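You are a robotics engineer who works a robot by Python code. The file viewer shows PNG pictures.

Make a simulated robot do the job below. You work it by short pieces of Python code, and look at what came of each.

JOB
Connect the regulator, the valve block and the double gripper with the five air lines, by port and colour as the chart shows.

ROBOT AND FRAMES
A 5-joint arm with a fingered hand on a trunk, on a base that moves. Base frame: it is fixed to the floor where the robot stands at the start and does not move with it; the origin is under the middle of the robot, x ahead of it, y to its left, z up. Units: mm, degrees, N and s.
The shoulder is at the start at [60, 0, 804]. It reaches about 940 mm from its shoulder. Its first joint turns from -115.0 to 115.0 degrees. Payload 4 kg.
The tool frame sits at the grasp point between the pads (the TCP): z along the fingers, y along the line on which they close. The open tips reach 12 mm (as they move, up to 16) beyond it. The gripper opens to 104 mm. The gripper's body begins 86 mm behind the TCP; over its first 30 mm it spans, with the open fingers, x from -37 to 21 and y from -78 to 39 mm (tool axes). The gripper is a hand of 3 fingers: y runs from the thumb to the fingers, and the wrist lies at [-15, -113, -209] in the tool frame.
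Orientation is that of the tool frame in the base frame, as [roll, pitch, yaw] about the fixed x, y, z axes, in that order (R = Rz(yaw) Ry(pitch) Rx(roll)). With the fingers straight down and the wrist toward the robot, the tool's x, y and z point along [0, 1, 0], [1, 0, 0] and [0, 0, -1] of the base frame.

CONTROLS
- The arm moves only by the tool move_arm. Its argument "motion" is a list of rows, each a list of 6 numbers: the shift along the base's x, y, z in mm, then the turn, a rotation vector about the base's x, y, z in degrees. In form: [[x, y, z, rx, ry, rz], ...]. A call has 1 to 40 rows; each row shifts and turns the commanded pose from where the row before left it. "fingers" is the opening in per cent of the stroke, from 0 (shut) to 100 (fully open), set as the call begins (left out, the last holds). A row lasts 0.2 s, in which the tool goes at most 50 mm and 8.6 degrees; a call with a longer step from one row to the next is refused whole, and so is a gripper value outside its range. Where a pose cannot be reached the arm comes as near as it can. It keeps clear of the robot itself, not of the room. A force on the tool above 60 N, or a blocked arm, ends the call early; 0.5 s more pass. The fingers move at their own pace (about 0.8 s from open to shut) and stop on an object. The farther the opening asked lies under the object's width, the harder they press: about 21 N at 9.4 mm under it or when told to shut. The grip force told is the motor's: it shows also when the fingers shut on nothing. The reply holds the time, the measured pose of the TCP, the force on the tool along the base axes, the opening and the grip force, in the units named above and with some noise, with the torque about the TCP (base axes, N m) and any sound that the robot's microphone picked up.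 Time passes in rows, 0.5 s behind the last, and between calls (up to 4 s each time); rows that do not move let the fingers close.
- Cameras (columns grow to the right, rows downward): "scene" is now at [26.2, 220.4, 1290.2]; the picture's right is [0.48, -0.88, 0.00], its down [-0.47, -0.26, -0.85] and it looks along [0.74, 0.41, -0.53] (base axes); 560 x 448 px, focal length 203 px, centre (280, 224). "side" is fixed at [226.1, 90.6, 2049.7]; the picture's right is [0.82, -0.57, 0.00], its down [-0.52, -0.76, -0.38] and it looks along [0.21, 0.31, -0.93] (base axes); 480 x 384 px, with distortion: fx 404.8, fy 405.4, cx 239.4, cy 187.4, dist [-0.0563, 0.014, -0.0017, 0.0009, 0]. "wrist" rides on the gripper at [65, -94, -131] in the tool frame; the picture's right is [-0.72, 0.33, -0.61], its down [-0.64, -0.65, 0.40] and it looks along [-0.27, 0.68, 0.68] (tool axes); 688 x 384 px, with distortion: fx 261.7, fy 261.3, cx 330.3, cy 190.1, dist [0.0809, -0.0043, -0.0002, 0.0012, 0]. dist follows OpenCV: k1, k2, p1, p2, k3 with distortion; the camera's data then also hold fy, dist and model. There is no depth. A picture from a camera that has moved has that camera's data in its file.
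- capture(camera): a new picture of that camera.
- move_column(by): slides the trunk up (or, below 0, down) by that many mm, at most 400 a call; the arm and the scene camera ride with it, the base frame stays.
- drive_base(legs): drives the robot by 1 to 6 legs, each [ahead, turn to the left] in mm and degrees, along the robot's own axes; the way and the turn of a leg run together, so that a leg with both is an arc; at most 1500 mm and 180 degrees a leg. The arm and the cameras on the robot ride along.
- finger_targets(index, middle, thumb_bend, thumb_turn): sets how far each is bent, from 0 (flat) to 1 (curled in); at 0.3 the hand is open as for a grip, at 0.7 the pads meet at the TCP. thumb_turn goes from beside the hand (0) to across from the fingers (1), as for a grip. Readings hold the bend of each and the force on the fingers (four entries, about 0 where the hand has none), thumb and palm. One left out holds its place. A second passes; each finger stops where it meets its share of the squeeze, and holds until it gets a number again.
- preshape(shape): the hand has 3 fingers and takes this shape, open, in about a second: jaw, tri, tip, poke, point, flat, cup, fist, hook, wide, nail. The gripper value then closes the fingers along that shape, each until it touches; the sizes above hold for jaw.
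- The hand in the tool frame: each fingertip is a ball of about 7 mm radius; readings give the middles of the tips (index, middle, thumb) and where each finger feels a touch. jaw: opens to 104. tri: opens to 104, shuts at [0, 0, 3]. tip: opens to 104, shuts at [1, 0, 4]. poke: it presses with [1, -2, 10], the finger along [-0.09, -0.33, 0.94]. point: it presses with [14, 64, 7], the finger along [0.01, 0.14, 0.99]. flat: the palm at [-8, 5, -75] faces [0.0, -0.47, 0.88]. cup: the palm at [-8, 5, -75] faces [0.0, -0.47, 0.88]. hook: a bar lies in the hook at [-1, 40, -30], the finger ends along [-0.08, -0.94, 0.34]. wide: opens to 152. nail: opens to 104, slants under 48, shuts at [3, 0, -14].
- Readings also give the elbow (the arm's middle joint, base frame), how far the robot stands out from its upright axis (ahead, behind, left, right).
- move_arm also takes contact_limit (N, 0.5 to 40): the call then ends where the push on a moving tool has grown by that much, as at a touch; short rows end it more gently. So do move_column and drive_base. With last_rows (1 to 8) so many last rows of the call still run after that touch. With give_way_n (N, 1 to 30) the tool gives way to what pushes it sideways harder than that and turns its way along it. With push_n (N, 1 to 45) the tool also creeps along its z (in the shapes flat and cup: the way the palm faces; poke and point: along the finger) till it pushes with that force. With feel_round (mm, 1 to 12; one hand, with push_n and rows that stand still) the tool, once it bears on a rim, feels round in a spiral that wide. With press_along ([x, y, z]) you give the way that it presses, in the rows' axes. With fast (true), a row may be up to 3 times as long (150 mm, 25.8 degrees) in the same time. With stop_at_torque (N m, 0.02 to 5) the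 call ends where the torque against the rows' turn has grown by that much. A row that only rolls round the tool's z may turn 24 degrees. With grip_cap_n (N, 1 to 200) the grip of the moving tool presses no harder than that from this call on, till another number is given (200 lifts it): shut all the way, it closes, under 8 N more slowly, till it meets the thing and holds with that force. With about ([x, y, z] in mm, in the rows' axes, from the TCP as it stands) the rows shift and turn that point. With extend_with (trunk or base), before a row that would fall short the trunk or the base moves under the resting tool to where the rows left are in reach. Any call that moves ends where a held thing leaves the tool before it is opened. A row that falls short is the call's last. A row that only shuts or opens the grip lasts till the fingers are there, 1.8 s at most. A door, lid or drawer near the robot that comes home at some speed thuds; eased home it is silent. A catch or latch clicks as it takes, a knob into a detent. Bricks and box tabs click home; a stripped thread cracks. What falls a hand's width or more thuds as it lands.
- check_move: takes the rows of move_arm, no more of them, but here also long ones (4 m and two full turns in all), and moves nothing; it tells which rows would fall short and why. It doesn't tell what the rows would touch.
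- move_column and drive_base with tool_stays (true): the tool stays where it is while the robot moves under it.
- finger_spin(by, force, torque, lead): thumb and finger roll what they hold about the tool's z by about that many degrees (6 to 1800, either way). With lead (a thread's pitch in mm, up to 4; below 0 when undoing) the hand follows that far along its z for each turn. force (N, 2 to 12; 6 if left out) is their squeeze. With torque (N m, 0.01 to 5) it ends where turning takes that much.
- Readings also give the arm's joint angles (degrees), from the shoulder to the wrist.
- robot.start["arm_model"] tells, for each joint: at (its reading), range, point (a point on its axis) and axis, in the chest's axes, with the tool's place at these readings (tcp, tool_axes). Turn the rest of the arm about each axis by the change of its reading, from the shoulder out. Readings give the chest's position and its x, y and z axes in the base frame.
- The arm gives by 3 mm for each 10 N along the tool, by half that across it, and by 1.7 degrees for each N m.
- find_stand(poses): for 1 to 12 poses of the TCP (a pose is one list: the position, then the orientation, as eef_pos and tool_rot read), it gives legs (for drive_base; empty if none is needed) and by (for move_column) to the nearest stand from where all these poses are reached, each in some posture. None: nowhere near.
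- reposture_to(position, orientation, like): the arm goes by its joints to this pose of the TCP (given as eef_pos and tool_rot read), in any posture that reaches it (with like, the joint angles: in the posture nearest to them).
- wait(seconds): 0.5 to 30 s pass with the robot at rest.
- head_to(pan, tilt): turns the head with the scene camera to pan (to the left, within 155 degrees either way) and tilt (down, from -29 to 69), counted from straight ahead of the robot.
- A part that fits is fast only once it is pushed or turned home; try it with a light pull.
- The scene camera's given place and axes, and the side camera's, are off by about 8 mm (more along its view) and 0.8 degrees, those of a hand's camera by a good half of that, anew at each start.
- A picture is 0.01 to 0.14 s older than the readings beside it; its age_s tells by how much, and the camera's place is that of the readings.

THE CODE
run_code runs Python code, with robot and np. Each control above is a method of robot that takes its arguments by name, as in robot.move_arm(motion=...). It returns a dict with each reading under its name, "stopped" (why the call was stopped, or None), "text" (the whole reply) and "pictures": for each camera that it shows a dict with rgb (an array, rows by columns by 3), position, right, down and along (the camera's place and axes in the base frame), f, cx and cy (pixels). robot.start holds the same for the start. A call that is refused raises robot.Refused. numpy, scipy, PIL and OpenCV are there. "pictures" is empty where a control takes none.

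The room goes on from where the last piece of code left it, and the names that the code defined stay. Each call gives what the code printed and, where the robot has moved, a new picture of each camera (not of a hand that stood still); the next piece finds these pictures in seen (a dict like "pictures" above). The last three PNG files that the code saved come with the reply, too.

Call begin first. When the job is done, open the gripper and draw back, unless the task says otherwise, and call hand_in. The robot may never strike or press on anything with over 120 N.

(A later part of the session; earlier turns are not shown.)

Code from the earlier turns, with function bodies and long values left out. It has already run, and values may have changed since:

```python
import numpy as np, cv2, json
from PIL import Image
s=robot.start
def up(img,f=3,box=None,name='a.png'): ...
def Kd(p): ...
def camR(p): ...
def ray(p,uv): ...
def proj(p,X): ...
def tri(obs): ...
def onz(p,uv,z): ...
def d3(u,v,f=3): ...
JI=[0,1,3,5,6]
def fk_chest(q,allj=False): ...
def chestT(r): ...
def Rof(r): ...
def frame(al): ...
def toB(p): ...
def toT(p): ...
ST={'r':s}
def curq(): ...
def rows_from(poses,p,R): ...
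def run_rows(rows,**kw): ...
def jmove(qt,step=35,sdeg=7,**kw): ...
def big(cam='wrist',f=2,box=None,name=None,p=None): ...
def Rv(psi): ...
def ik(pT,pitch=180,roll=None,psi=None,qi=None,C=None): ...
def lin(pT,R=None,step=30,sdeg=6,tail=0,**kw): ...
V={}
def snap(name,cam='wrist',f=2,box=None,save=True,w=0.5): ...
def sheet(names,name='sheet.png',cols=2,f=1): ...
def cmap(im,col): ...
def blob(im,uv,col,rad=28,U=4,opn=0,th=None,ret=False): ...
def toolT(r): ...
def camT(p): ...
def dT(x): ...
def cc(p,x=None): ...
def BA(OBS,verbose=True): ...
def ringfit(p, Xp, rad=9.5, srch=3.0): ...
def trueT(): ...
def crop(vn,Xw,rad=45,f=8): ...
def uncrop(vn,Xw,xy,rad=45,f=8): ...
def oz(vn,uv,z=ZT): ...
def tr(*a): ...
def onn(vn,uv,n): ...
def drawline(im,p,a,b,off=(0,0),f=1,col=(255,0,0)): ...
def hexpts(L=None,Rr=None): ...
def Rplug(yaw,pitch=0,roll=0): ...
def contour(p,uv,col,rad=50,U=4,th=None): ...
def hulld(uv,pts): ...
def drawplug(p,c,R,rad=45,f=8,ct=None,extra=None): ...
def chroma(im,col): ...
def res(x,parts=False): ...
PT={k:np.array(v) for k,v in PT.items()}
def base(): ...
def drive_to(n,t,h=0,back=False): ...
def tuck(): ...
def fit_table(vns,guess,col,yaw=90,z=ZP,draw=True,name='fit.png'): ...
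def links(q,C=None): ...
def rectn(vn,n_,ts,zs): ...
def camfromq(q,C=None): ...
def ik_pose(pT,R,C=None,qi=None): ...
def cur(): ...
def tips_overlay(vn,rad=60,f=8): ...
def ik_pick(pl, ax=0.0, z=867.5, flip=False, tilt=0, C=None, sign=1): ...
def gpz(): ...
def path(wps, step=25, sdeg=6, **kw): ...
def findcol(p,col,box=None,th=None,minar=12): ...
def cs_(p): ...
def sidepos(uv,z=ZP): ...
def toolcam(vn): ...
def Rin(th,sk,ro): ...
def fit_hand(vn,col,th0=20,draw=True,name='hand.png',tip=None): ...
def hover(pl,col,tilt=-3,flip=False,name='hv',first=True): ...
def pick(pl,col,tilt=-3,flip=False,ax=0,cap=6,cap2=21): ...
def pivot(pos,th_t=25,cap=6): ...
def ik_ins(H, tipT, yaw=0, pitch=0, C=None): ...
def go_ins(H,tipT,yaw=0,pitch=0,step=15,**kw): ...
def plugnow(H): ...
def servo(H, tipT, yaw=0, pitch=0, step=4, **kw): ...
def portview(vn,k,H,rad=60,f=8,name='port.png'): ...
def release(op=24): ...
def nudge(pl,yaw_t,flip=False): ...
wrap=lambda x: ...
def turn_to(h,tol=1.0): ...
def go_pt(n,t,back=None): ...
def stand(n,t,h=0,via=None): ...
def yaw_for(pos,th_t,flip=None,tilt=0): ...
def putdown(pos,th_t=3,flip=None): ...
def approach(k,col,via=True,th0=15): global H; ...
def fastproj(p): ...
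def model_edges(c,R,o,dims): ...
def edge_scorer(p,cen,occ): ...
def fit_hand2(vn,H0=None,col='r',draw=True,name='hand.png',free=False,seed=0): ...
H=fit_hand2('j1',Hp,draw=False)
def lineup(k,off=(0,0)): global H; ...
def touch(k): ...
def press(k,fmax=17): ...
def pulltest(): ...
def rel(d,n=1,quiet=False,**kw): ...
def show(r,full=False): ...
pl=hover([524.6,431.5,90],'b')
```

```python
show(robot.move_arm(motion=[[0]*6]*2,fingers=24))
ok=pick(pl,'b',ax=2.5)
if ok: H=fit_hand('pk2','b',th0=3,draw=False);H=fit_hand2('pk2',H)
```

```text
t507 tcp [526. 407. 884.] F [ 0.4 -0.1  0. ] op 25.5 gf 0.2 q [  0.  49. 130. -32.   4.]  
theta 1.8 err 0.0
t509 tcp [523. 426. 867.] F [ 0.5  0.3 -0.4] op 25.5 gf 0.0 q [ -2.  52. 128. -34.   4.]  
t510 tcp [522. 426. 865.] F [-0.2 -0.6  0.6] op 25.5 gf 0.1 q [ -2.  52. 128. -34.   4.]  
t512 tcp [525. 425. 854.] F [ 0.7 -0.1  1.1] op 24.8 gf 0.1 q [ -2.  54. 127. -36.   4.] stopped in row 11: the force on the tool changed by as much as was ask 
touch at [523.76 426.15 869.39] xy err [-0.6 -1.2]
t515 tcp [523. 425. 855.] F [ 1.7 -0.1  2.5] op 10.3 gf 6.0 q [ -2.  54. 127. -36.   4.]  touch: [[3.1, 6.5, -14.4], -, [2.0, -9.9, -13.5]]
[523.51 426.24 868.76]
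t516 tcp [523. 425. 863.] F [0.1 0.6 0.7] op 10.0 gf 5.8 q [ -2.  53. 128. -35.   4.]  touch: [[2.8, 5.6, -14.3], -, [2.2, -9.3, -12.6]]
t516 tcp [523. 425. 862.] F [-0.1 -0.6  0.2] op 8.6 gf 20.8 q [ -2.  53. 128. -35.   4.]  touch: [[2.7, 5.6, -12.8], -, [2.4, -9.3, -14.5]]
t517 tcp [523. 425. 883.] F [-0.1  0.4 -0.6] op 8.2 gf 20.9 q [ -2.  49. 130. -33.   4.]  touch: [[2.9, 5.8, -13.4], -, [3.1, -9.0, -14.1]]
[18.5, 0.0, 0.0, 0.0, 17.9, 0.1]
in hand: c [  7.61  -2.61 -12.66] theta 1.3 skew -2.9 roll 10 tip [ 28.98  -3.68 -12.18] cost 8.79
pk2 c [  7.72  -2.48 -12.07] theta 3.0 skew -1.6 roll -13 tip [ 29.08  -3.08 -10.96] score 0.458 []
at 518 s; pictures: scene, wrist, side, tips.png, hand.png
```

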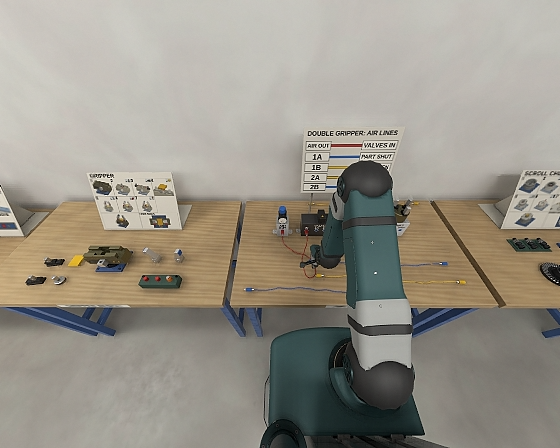

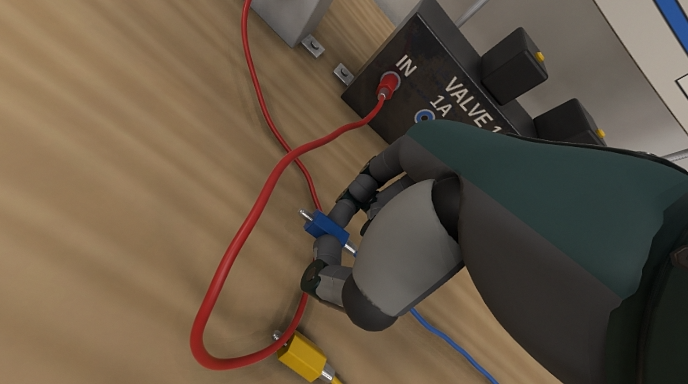

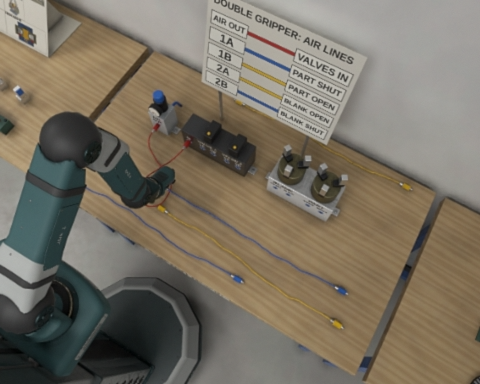

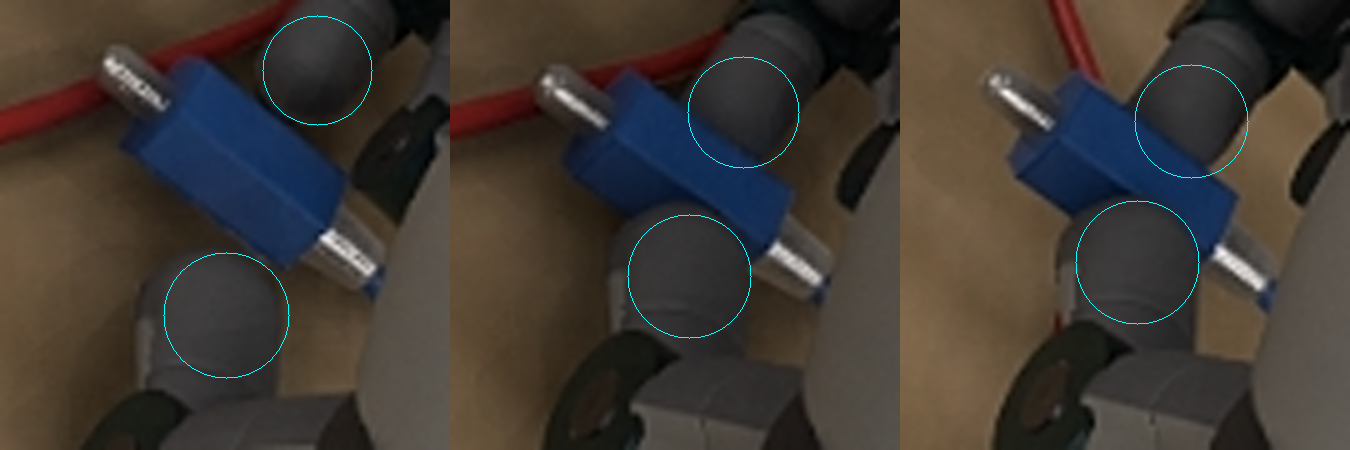

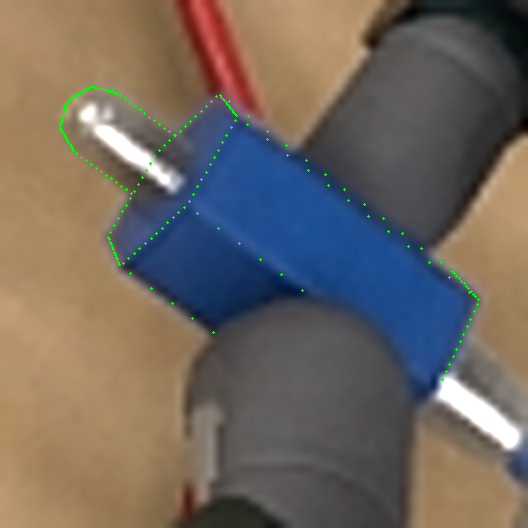

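```python
path([(540,380,920,None,None),(585,330,900,None,None)],step=15)
pivot([590,325],th_t=30,cap=5)
H=fit_hand('pv1','b',th0=15,draw=False);H['x'][5]=40;H=fit_hand2('pv1',H)
snap('sd','side',f=4,box=(60,80,330,280),w=0)
```

```text
t520 tcp [588. 329. 899.] F [ 0.4 -0.5 -0.2] op 8.1 gf 20.6 q [ 10.  49. 119. -22.   3.]  touch: [[3.1, 5.4, -13.3], -, [3.0, -9.3, -14.4]]
yaw [45.38] [ 11.61  61.72 120.1  -48.07  43.81] 29.99999999999181 [ 0. -0.  0. -0. -0.]
t523 tcp [595. 327. 882.] F [-0.7 -0.7 -0.3] op 8.1 gf 20.9 q [ 12.  56. 123. -46.  44.]  touch: [[2.9, 6.1, -12.5], -, [2.7, -9.4, -13.5]]
t525 tcp [596. 329. 864.] F [-0.3 -0.2  0.6] op 7.5 gf 20.7 q [ 12.  60. 121. -47.  44.]  touch: [[3.2, 6.2, -12.6], -, [2.9, -8.8, -13.9]]
t528 tcp [594. 328. 854.] F [-0.9  0.2  2. ] op 8.6 gf 5.3 q [ 12.  62. 120. -48.  44.] stopped in row 12: the force on the tool changed by as much as was ask touch: [[3.5, 5.2, -13.1], -, [2.5, -8.8, -13.6]]
[589.99 323.46 867.29]
t528 tcp [594. 328. 854.] F [-0.4 -0.7  0.2] op 6.3 gf 21.1 q [ 12.  62. 120. -48.  44.]  touch: [[3.6, 5.3, -14.9], -, [1.7, -8.7, -13.9]]
t530 tcp [594. 328. 891.] F [-0.5  0.1 -0.2] op 6.2 gf 20.9 q [ 12.  55. 124. -45.  44.]  touch: [[3.5, 4.4, -13.8], -, [2.3, -9.0, -15.3]]
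[18.9, 0.0, 0.1, 0.1, 18.6, 0.1]
in hand: c [  8.85  -4.14 -15.35] theta 18.5 skew -9.6 roll 20 tip [28.86 -7.72 -8.65] cost 8.26
pv1 c [  7.89  -2.6  -12.94] theta 23.1 skew -5.4 roll 34 tip [27.48 -4.61 -4.57] score 0.463 []
at 530 s; pictures: scene, wrist, side, hand.png, sd.png
```

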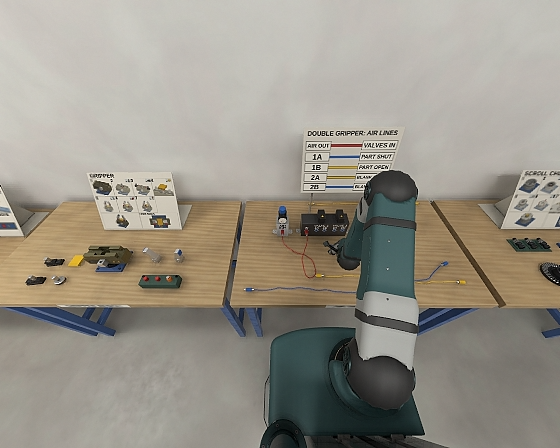

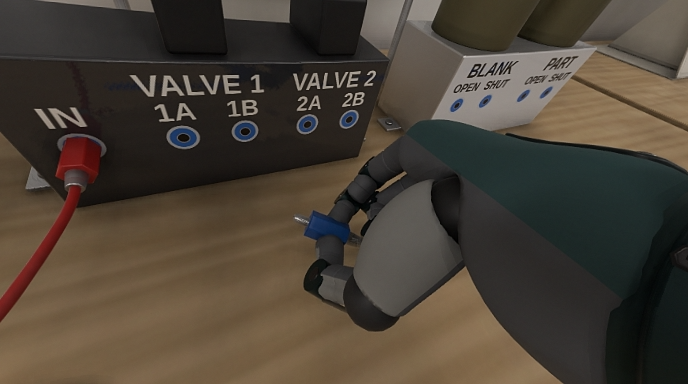

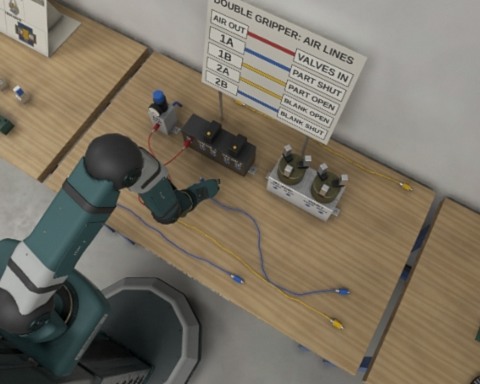

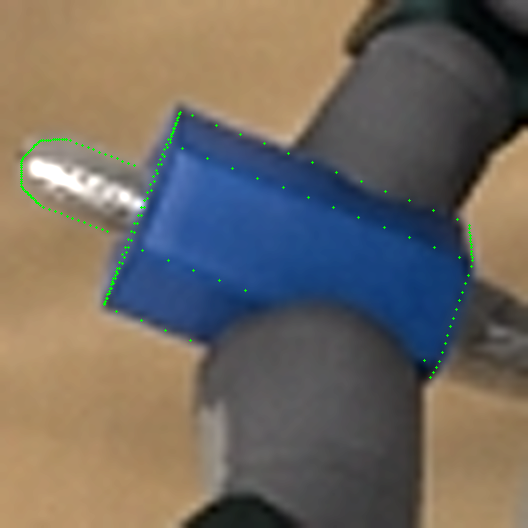

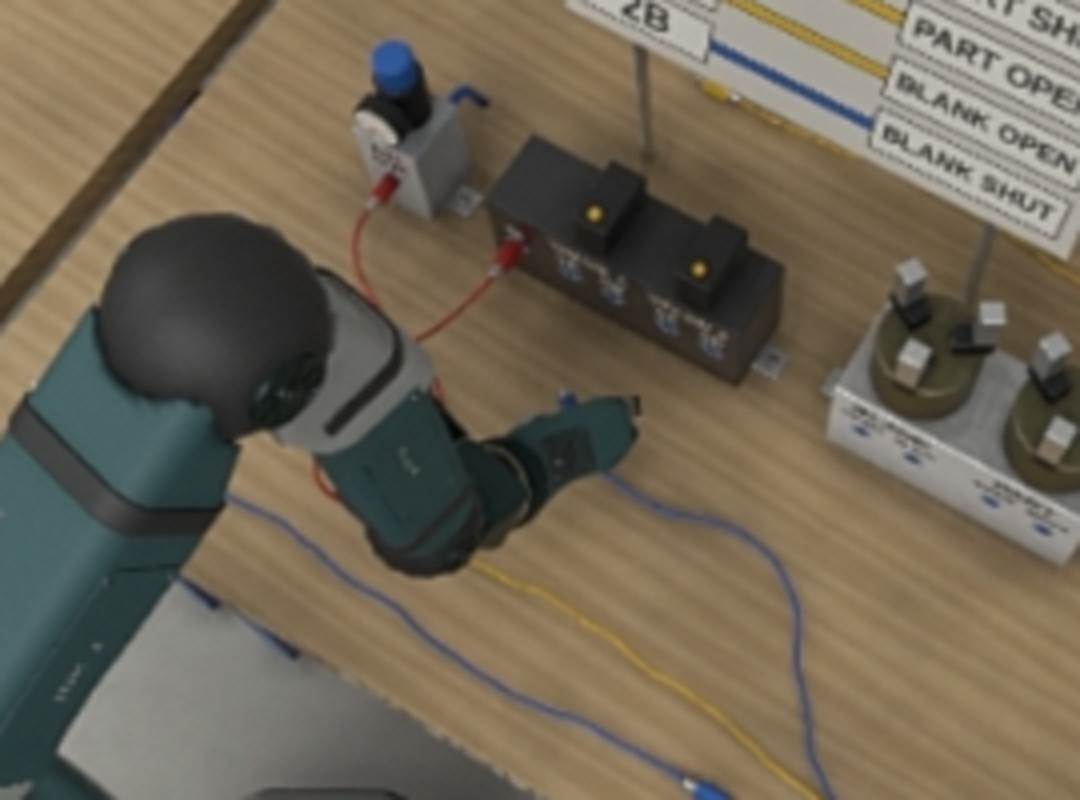

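```python
for k in('1A','1B','2A','2B','BO','BS'):
    uv,d,c,_=ringfit(cc('pv1'),toB(PT[k]));print(k,d,round(c,2))
def approach(k,via=True):
    global H
    if via: go_ins(H,PT[k]-[75,0,-20])
    go_ins(H,PT[k]-[32,0,0],step=8,contact_limit=3)
    snap('j0',save=False);H=fit_hand2('j0',H,draw=False);print(plugnow(H))
    servo(H,PT[k]-[22,0,0],contact_limit=3)
    snap('j1',save=False);H=fit_hand2('j1',H);print(plugnow(H));portview('j1',k,H,rad=50,f=6)
def lineup(k,off=(0,0)):
    tg=PT[k]+[0,off[0],off[1]]
    for gap in(14,8,3):
        t,a=plugnow(H);d=tg-[gap,0,0]-t;d[1:]*=.7
        r=rel(d,max(2,int(abs(d[0])/2)),contact_limit=3)
        if r['stopped']: return False
    return True
def press(k,fmax=19):
    for i in range(12):
        f=toT(ST['r']['contact_force']);lat=np.where(np.abs(f[1:])>1.2,np.clip(f[1:]*.5,-2,2),0)
        r=rel([3 if -f[0]<11 else 1.5,*lat],4,contact_limit=9);f=toT(r['contact_force'])
        if 'snap' in r['text'] or 'click' in r['text']: return True
        if -f[0]>fmax or np.hypot(f[1],f[2])>7: return False
        if plugnow(H)[0][0]-PT[k][0]>15: return False
    return False
def inview(name='in.png'):
    snap('j4',save=False,w=0);Image.fromarray(cv2.resize(V['j4']['rgb'][170:300,260:390],None,fx=5,fy=5,interpolation=cv2.INTER_CUBIC)).save(name)
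approach('1A')
```

```text
1A [ 0.79 -0.36] 0.04
1B [ 1.12 -0.3 ] 0.05
2A [ 1.9  -0.09] 0.06
2B [ 2.28 -0.08] 0.06
BO [ 1.78 -0.71] 0.08
BS [ 1.7  -0.57] 0.11
t534 tcp [589. 400. 917.] F [-0.   0.7 -0.3] op 6.3 gf 20.8 q [  3.  46. 117.   2. 106.]  touch: [[3.6, 5.4, -15.6], -, [4.4, -9.5, -15.1]]
t537 tcp [634. 403. 898.] F [ 0.5 -1.   0.8] op 6.2 gf 20.6 q [  2.  52. 106.   7. 107.]  touch: [[3.6, 4.3, -15.6], -, [3.2, -8.0, -15.2]]
j0 c [  9.    -2.82 -14.18] theta 21.8 skew -2.7 roll 34 tip [28.84 -3.85 -6.25] score 0.489 []
(array([657.79, 394.29, 911.04]), array([-2.97,  0.68]))
t538 tcp [643. 398. 896.] F [ 0.4  0.1 -0.7] op 6.2 gf 20.9 q [  3.  53. 105.   7. 104.]  touch: [[4.4, 4.7, -14.9], -, [3.3, -8.3, -15.0]]
  tip [668.32 391.51 910.33] [-0.1  -0.02]
j1 c [  8.92  -2.71 -13.92] theta 21.6 skew -2.8 roll 32 tip [28.8  -3.76 -6.07] score 0.485 []
(array([668.04, 391.38, 910.14]), array([-0.23, -0.22]))
at 539 s; pictures: scene, wrist, side, hand.png, port.png
```

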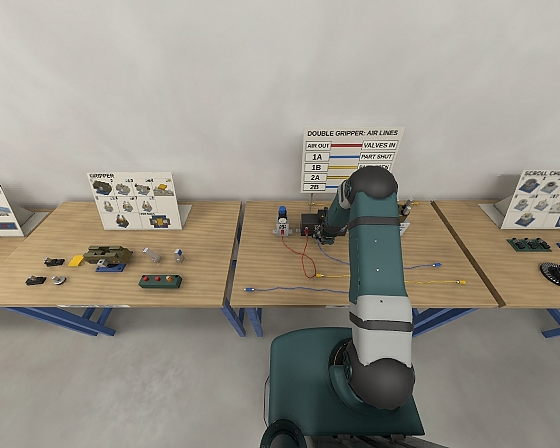

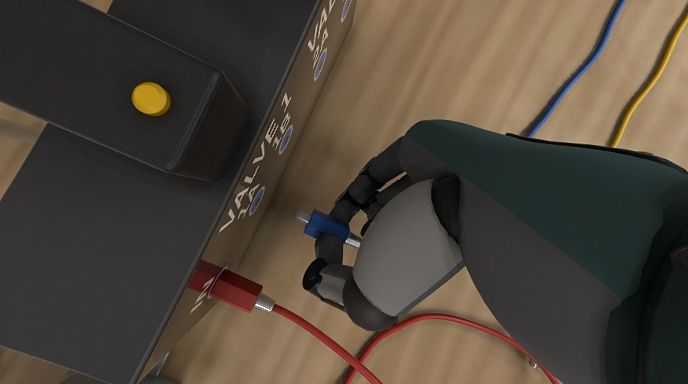

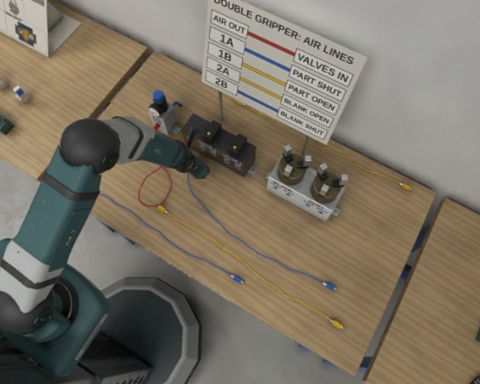

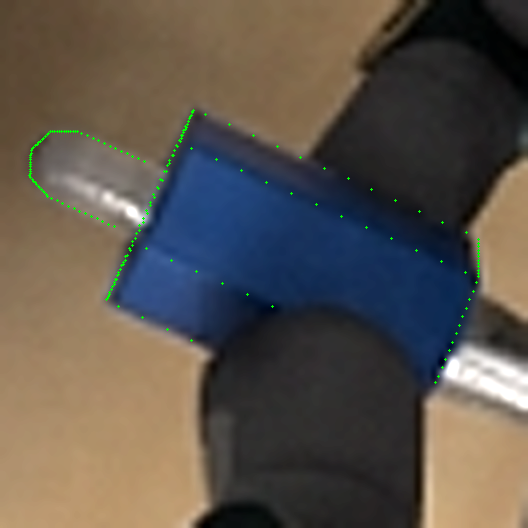

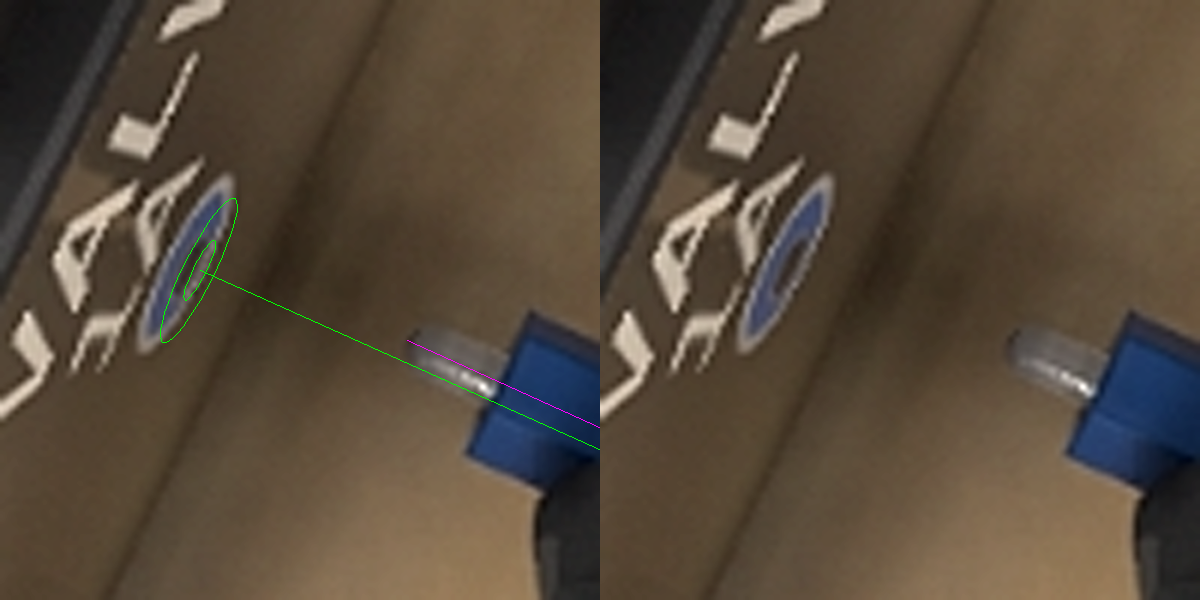

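```python
def insert(k):
    ok=lineup(k);d=touch(k) if ok else plugnow(H)[0][0]-PT[k][0]
    if d<1.5: print('not in the mouth',d);inview();return False
    ok=press(k);print('snapped',ok);inview()
    if ok: ok=pulltest()
    return ok
ok=insert('1A')
if ok:
    release();path([(590,400,1020,160,20)]);snap('k0')
```

```text
rel [7.1 1.3 0.1] tip [674.58 392.64 910.94] F [0.31 0.19 0.1 ] gf 20.8  []
  rel [ 6.5  0.5 -0.4] tip [679.24 391.68 909.51] F [-0.42 -0.69 -0.8 ] gf 21.3  []
  rel [6.9 1.1 0.5] tip [687.94 394.13 910.53] F [ 0.39 -0.84 -0.1 ] gf 21.0  []
  rel [10  0  0] tip [691.28 394.03 910.54] F [-0.98  0.01 -0.3 ] gf 20.9 STOP []
depth 2.1788872657223237 lateral [0.73 0.24]
  rel [3. 0. 0.] tip [693.01 393.01 909.33] F [-4.46  0.84  0.  ] gf 21.1  []
  rel [3. 0. 0.] tip [694.88 392.89 909.95] F [-8.3  -0.81 -0.2 ] gf 21.1  []
  rel [3. 0. 0.] tip [697.08 393.3  910.54] F [-11.79  -0.75  -0.6 ] gf 21.0  []
  rel [1.5 0.  0. ] tip [696.5  392.88 909.65] F [-13.62  -0.9   -1.7 ] gf 21.0  []
  rel [ 1.5  0.  -0.8] tip [699.07 393.37 911.04] F [-10.21  -1.15  -0.3 ] gf 21.1  ['heard: snap']
snapped True
  rel [1.5 0.  0. ] tip [701.52 393.43 909.94] F [-11.52  -0.88   0.5 ] gf 20.9  []
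  rel [-3  0  0] tip [700.1  393.71 909.89] F [-6.17 -1.46 -1.4 ] gf 20.8  []
  rel [-3  0  0] tip [699.4  393.84 910.05] F [-3.57 -0.34 -0.1 ] gf 21.1  []
  rel [-3  0  0] tip [698.22 394.74 910.86] F [ 2.62 -1.97  1.3 ] gf 20.8  []
  rel [-1.5  0.   0. ] tip [697.96 395.07 910.77] F [ 4.1  -2.32  1.4 ] gf 20.7  []
HOLDS
  rel [3.5 0.  0. ] tip [698.91 394.26 910.55] F [-1.62 -1.13  0.  ] gf 20.5  []
t555 tcp [677. 401. 897.] F [-0.5 -0.6  0.5] op 26.0 gf 0.0 q [  2.  56.  97.  12. 104.]  touch: [-, [-11.9, 0.5, -24.6], -]
t557 tcp [662. 386. 918.] F [-0.1  1.2  0. ] op 25.6 gf 0.1 q [  4.  51. 102.  11. 102.]  
t558 tcp [610. 386. 955.] F [0.  0.3 0.2] op 25.6 gf 0.1 q [  4.  41. 114.   9. 102.]  
t562 tcp [ 590.  400. 1020.] F [ 0.   0.  -0.4] op 25.6 gf 0.1 q [  2.  32. 114.  15.  20.]
at 562 s; pictures: scene, wrist, side, in.png, k0.png
```

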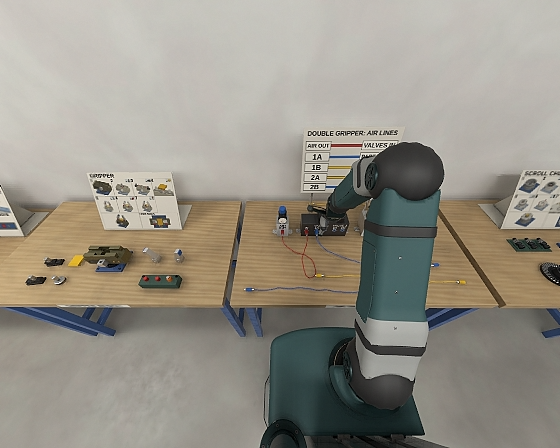

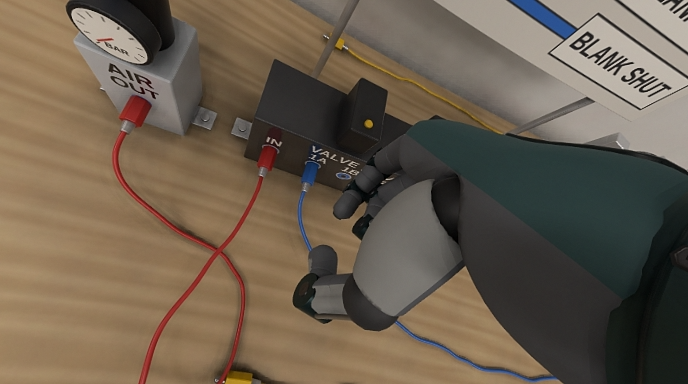

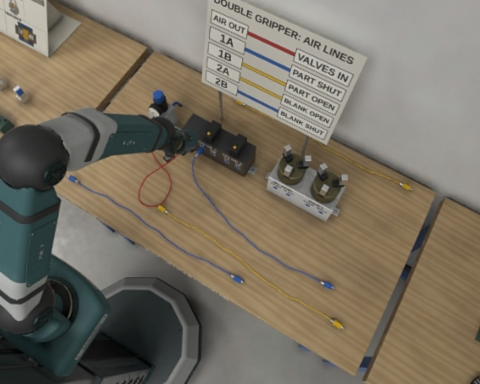

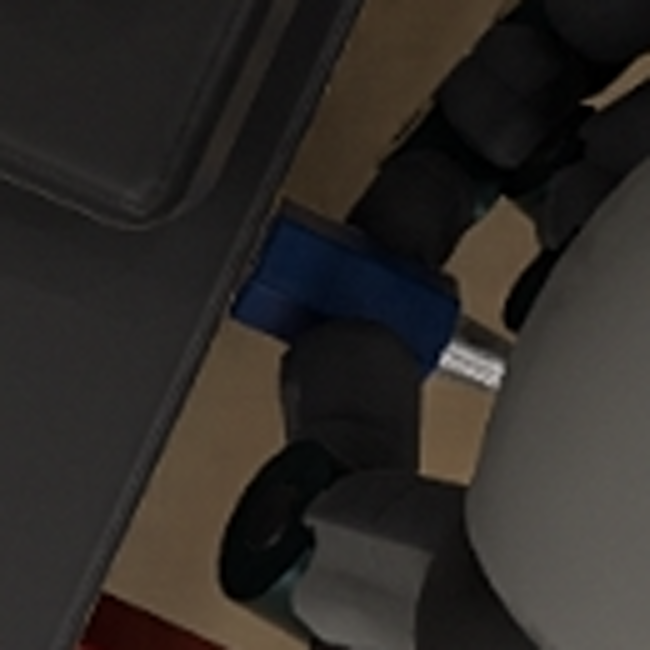

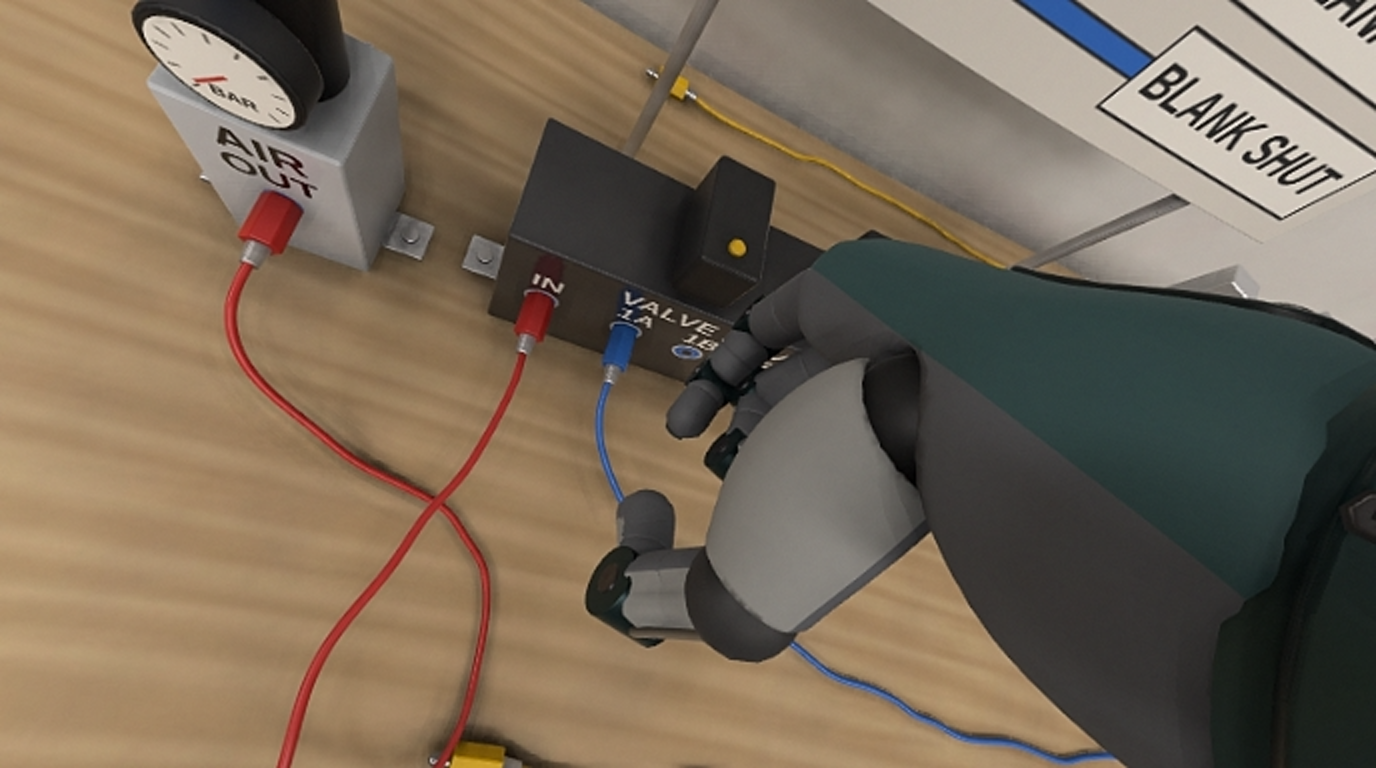

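```python
pl=hover([466,401,87],'y');up(V['hv']['rgb'],2,name='hv.png')
print(ik_pick(pl,tilt=-3)[:3])
```

```text
plan q [  1.67  54.54 136.25 -44.81   2.38] theta 1.3 err 0.0
t565 tcp [464. 378. 936.] F [-0.  -0.1 -0.2] op 25.6 gf 0.1 q [  5.  37. 144. -35.   2.]  
t567 tcp [465. 375. 882.] F [-0.6 -0.2  0.4] op 25.6 gf 0.0 q [  5.  48. 140. -42.   2.]  
plug [464.68 400.49  86.09] med res 0.63
(array([  1.8 ,  54.62, 136.47, -45.13,   3.34]), np.float64(1.8765036424717259), array([-0., -0.,  0., -0., -0.]))
at 568 s; pictures: scene, wrist, side, fit.png, hv.png
```

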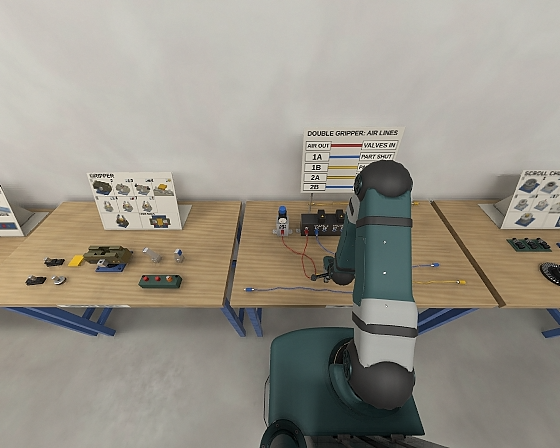

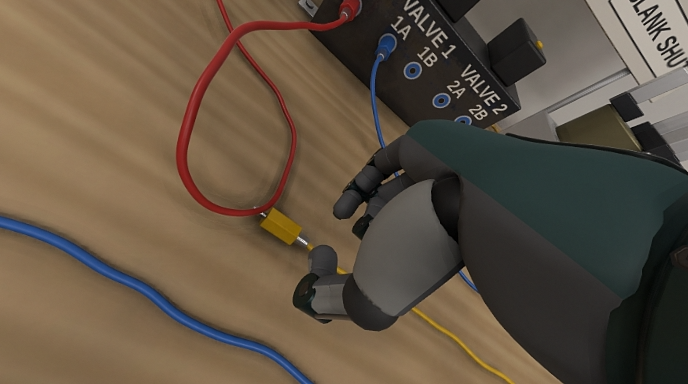

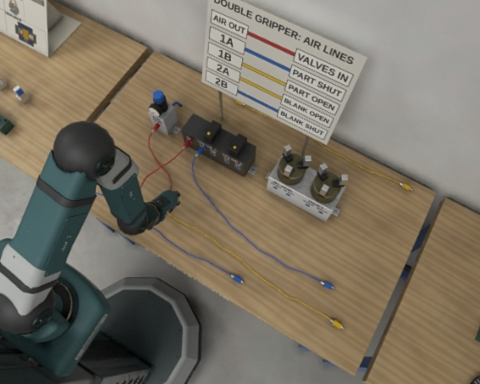

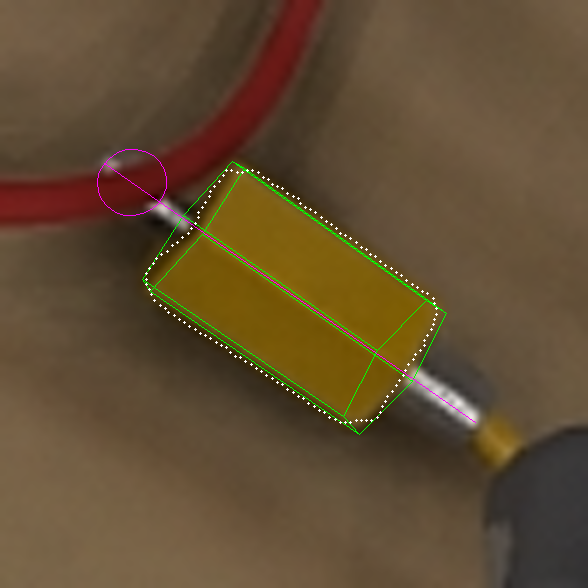

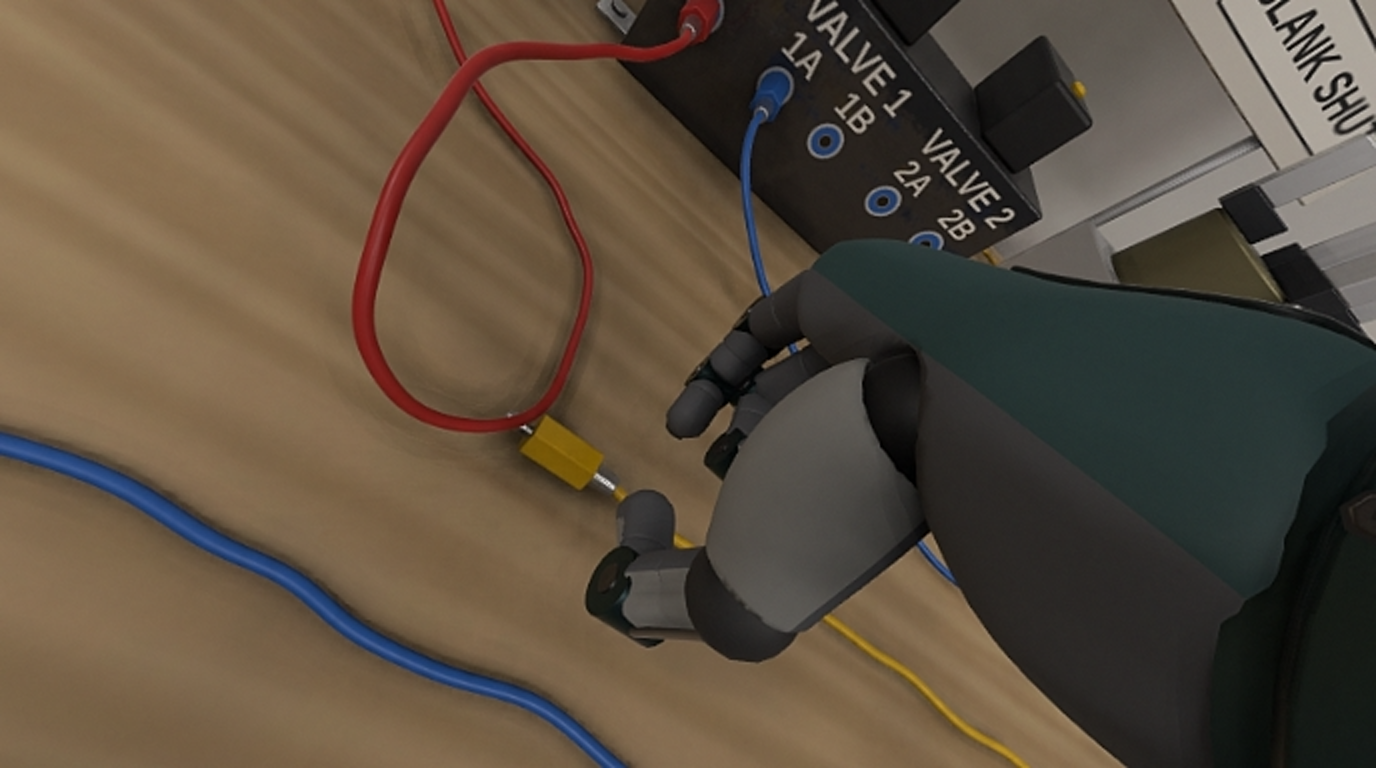

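```python
ok=pick(pl,'y',ax=1.0)
if ok:
    p=toT(cur()[0]);path([(p[0],p[1]-45,p[2],None,None)],step=10)
    snap('pk3',save=False)
    H=fit_hand('pk3','y',th0=3,draw=False);H['x'][5]=44;H=fit_hand2('pk3',H)
    snap('sd','side',f=4,box=(60,80,330,280),w=0)
```

```text
theta 1.8 err 0.0
t569 tcp [465. 399. 870.] F [ 0.8 -0.4  0.3] op 25.6 gf 0.0 q [  2.  51. 138. -43.   3.]  
t570 tcp [465. 399. 862.] F [ 0.3 -0.9 -1.1] op 25.6 gf 0.1 q [  2.  52. 138. -44.   3.]  
t573 tcp [467. 398. 855.] F [0.2 0.4 2. ] op 25.0 gf 0.1 q [  2.  54. 136. -45.   3.] stopped in row 9: the force on the tool changed by as much as was aske touch: [[5.0, 19.9, -6.8], -, -]
touch at [467.03 400.47 868.45] xy err [2.42 0.98]
t574 tcp [465. 399. 854.] F [-0.2 -2.   3.4] op 10.2 gf 5.6 q [  2.  54. 137. -45.   3.]  touch: [[4.1, 9.7, -11.9], -, [2.4, -9.0, -13.3]]
[464.61 400.56 869.13]
t576 tcp [466. 399. 862.] F [-0.7  0.6 -0.4] op 10.0 gf 5.6 q [  2.  52. 138. -44.   3.]  touch: [[2.5, 6.1, -15.2], -, [2.8, -8.8, -13.4]]
t576 tcp [466. 399. 862.] F [-0.5 -1.  -0.2] op 8.4 gf 21.3 q [  2.  52. 138. -44.   3.]  touch: [[2.1, 6.1, -13.7], -, [2.7, -9.0, -15.0]]
t577 tcp [464. 399. 883.] F [-0.3  0.6 -0.1] op 8.0 gf 21.0 q [  2.  48. 140. -42.   3.]  touch: [[2.0, 5.8, -13.5], -, [3.3, -9.0, -13.4]]
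[17.9, 0.0, 0.0, 0.1, 17.7, 0.0]
t579 tcp [466. 355. 881.] F [-0.3  0.   0. ] op 8.0 gf 21.1 q [  8.  48. 139. -41.   3.]  touch: [[1.6, 5.8, -14.9], -, [3.3, -8.9, -14.0]]
in hand: c [  3.15  -1.18 -10.4 ] theta 4.3 skew -0.2 roll 42 tip [24.49 -1.26 -8.81] cost 10.49
pk3 c [  3.79  -2.23 -13.44] theta 1.8 skew -1.8 roll 45 tip [ 25.17  -2.92 -12.75] score 0.383 []
at 580 s; pictures: scene, wrist, side, tips.png, hand.png, sd.png
```

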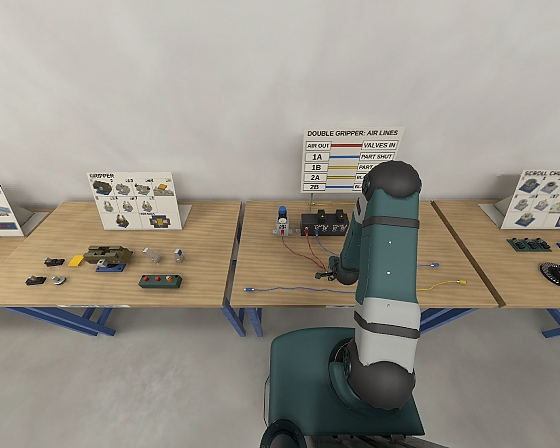

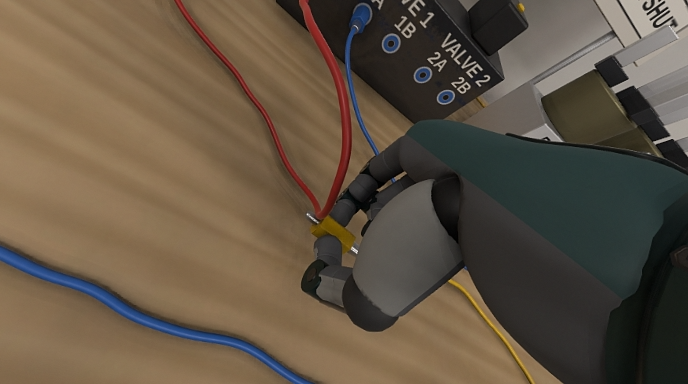

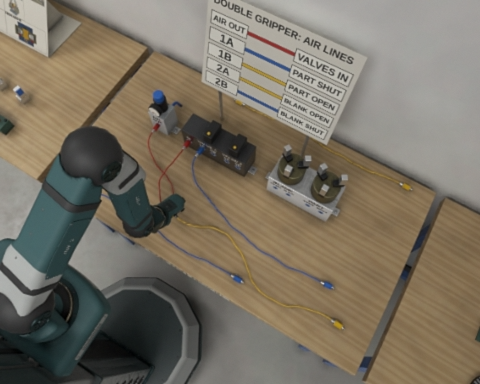

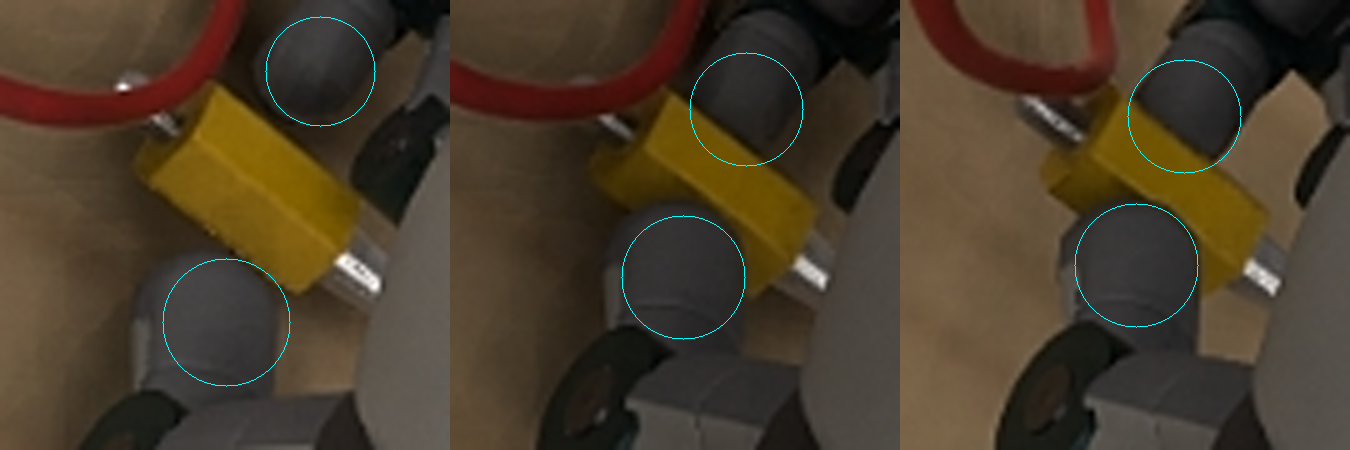

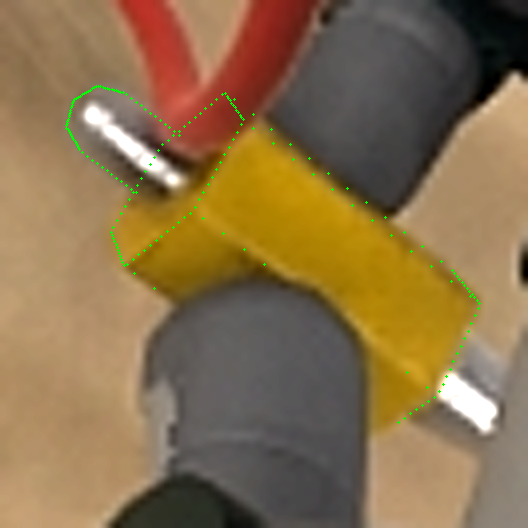

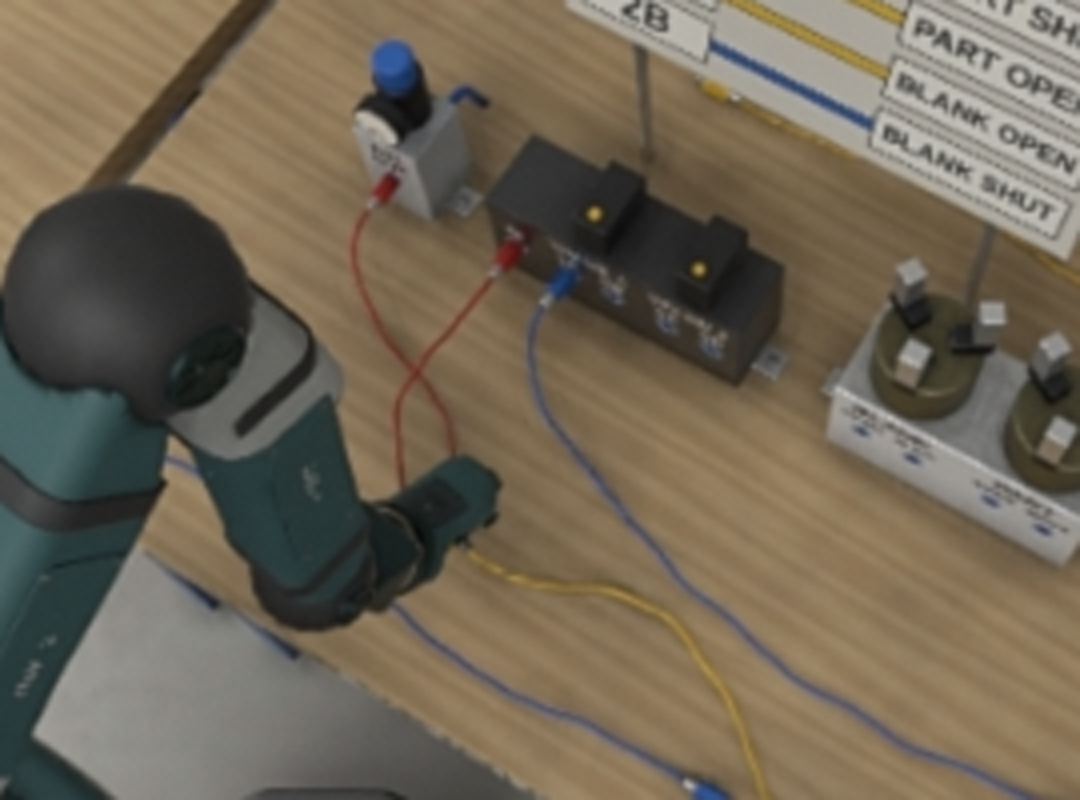

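```python
path([(460,290,890,None,None),(470,270,960,None,None)],step=8)
snap('k0',w=2);snap('sd','side',f=4,box=(60,80,330,280),w=0)
```

```text
t584 tcp [470. 269. 960.] F [ 0.8 -0.8  0.3] op 7.9 gf 21.3 q [ 21.  32. 141. -27.   3.]  touch: [[2.2, 6.2, -12.6], -, [2.9, -9.3, -14.0]]
at 586 s; pictures: scene, wrist, side, k0.png, sd.png
```

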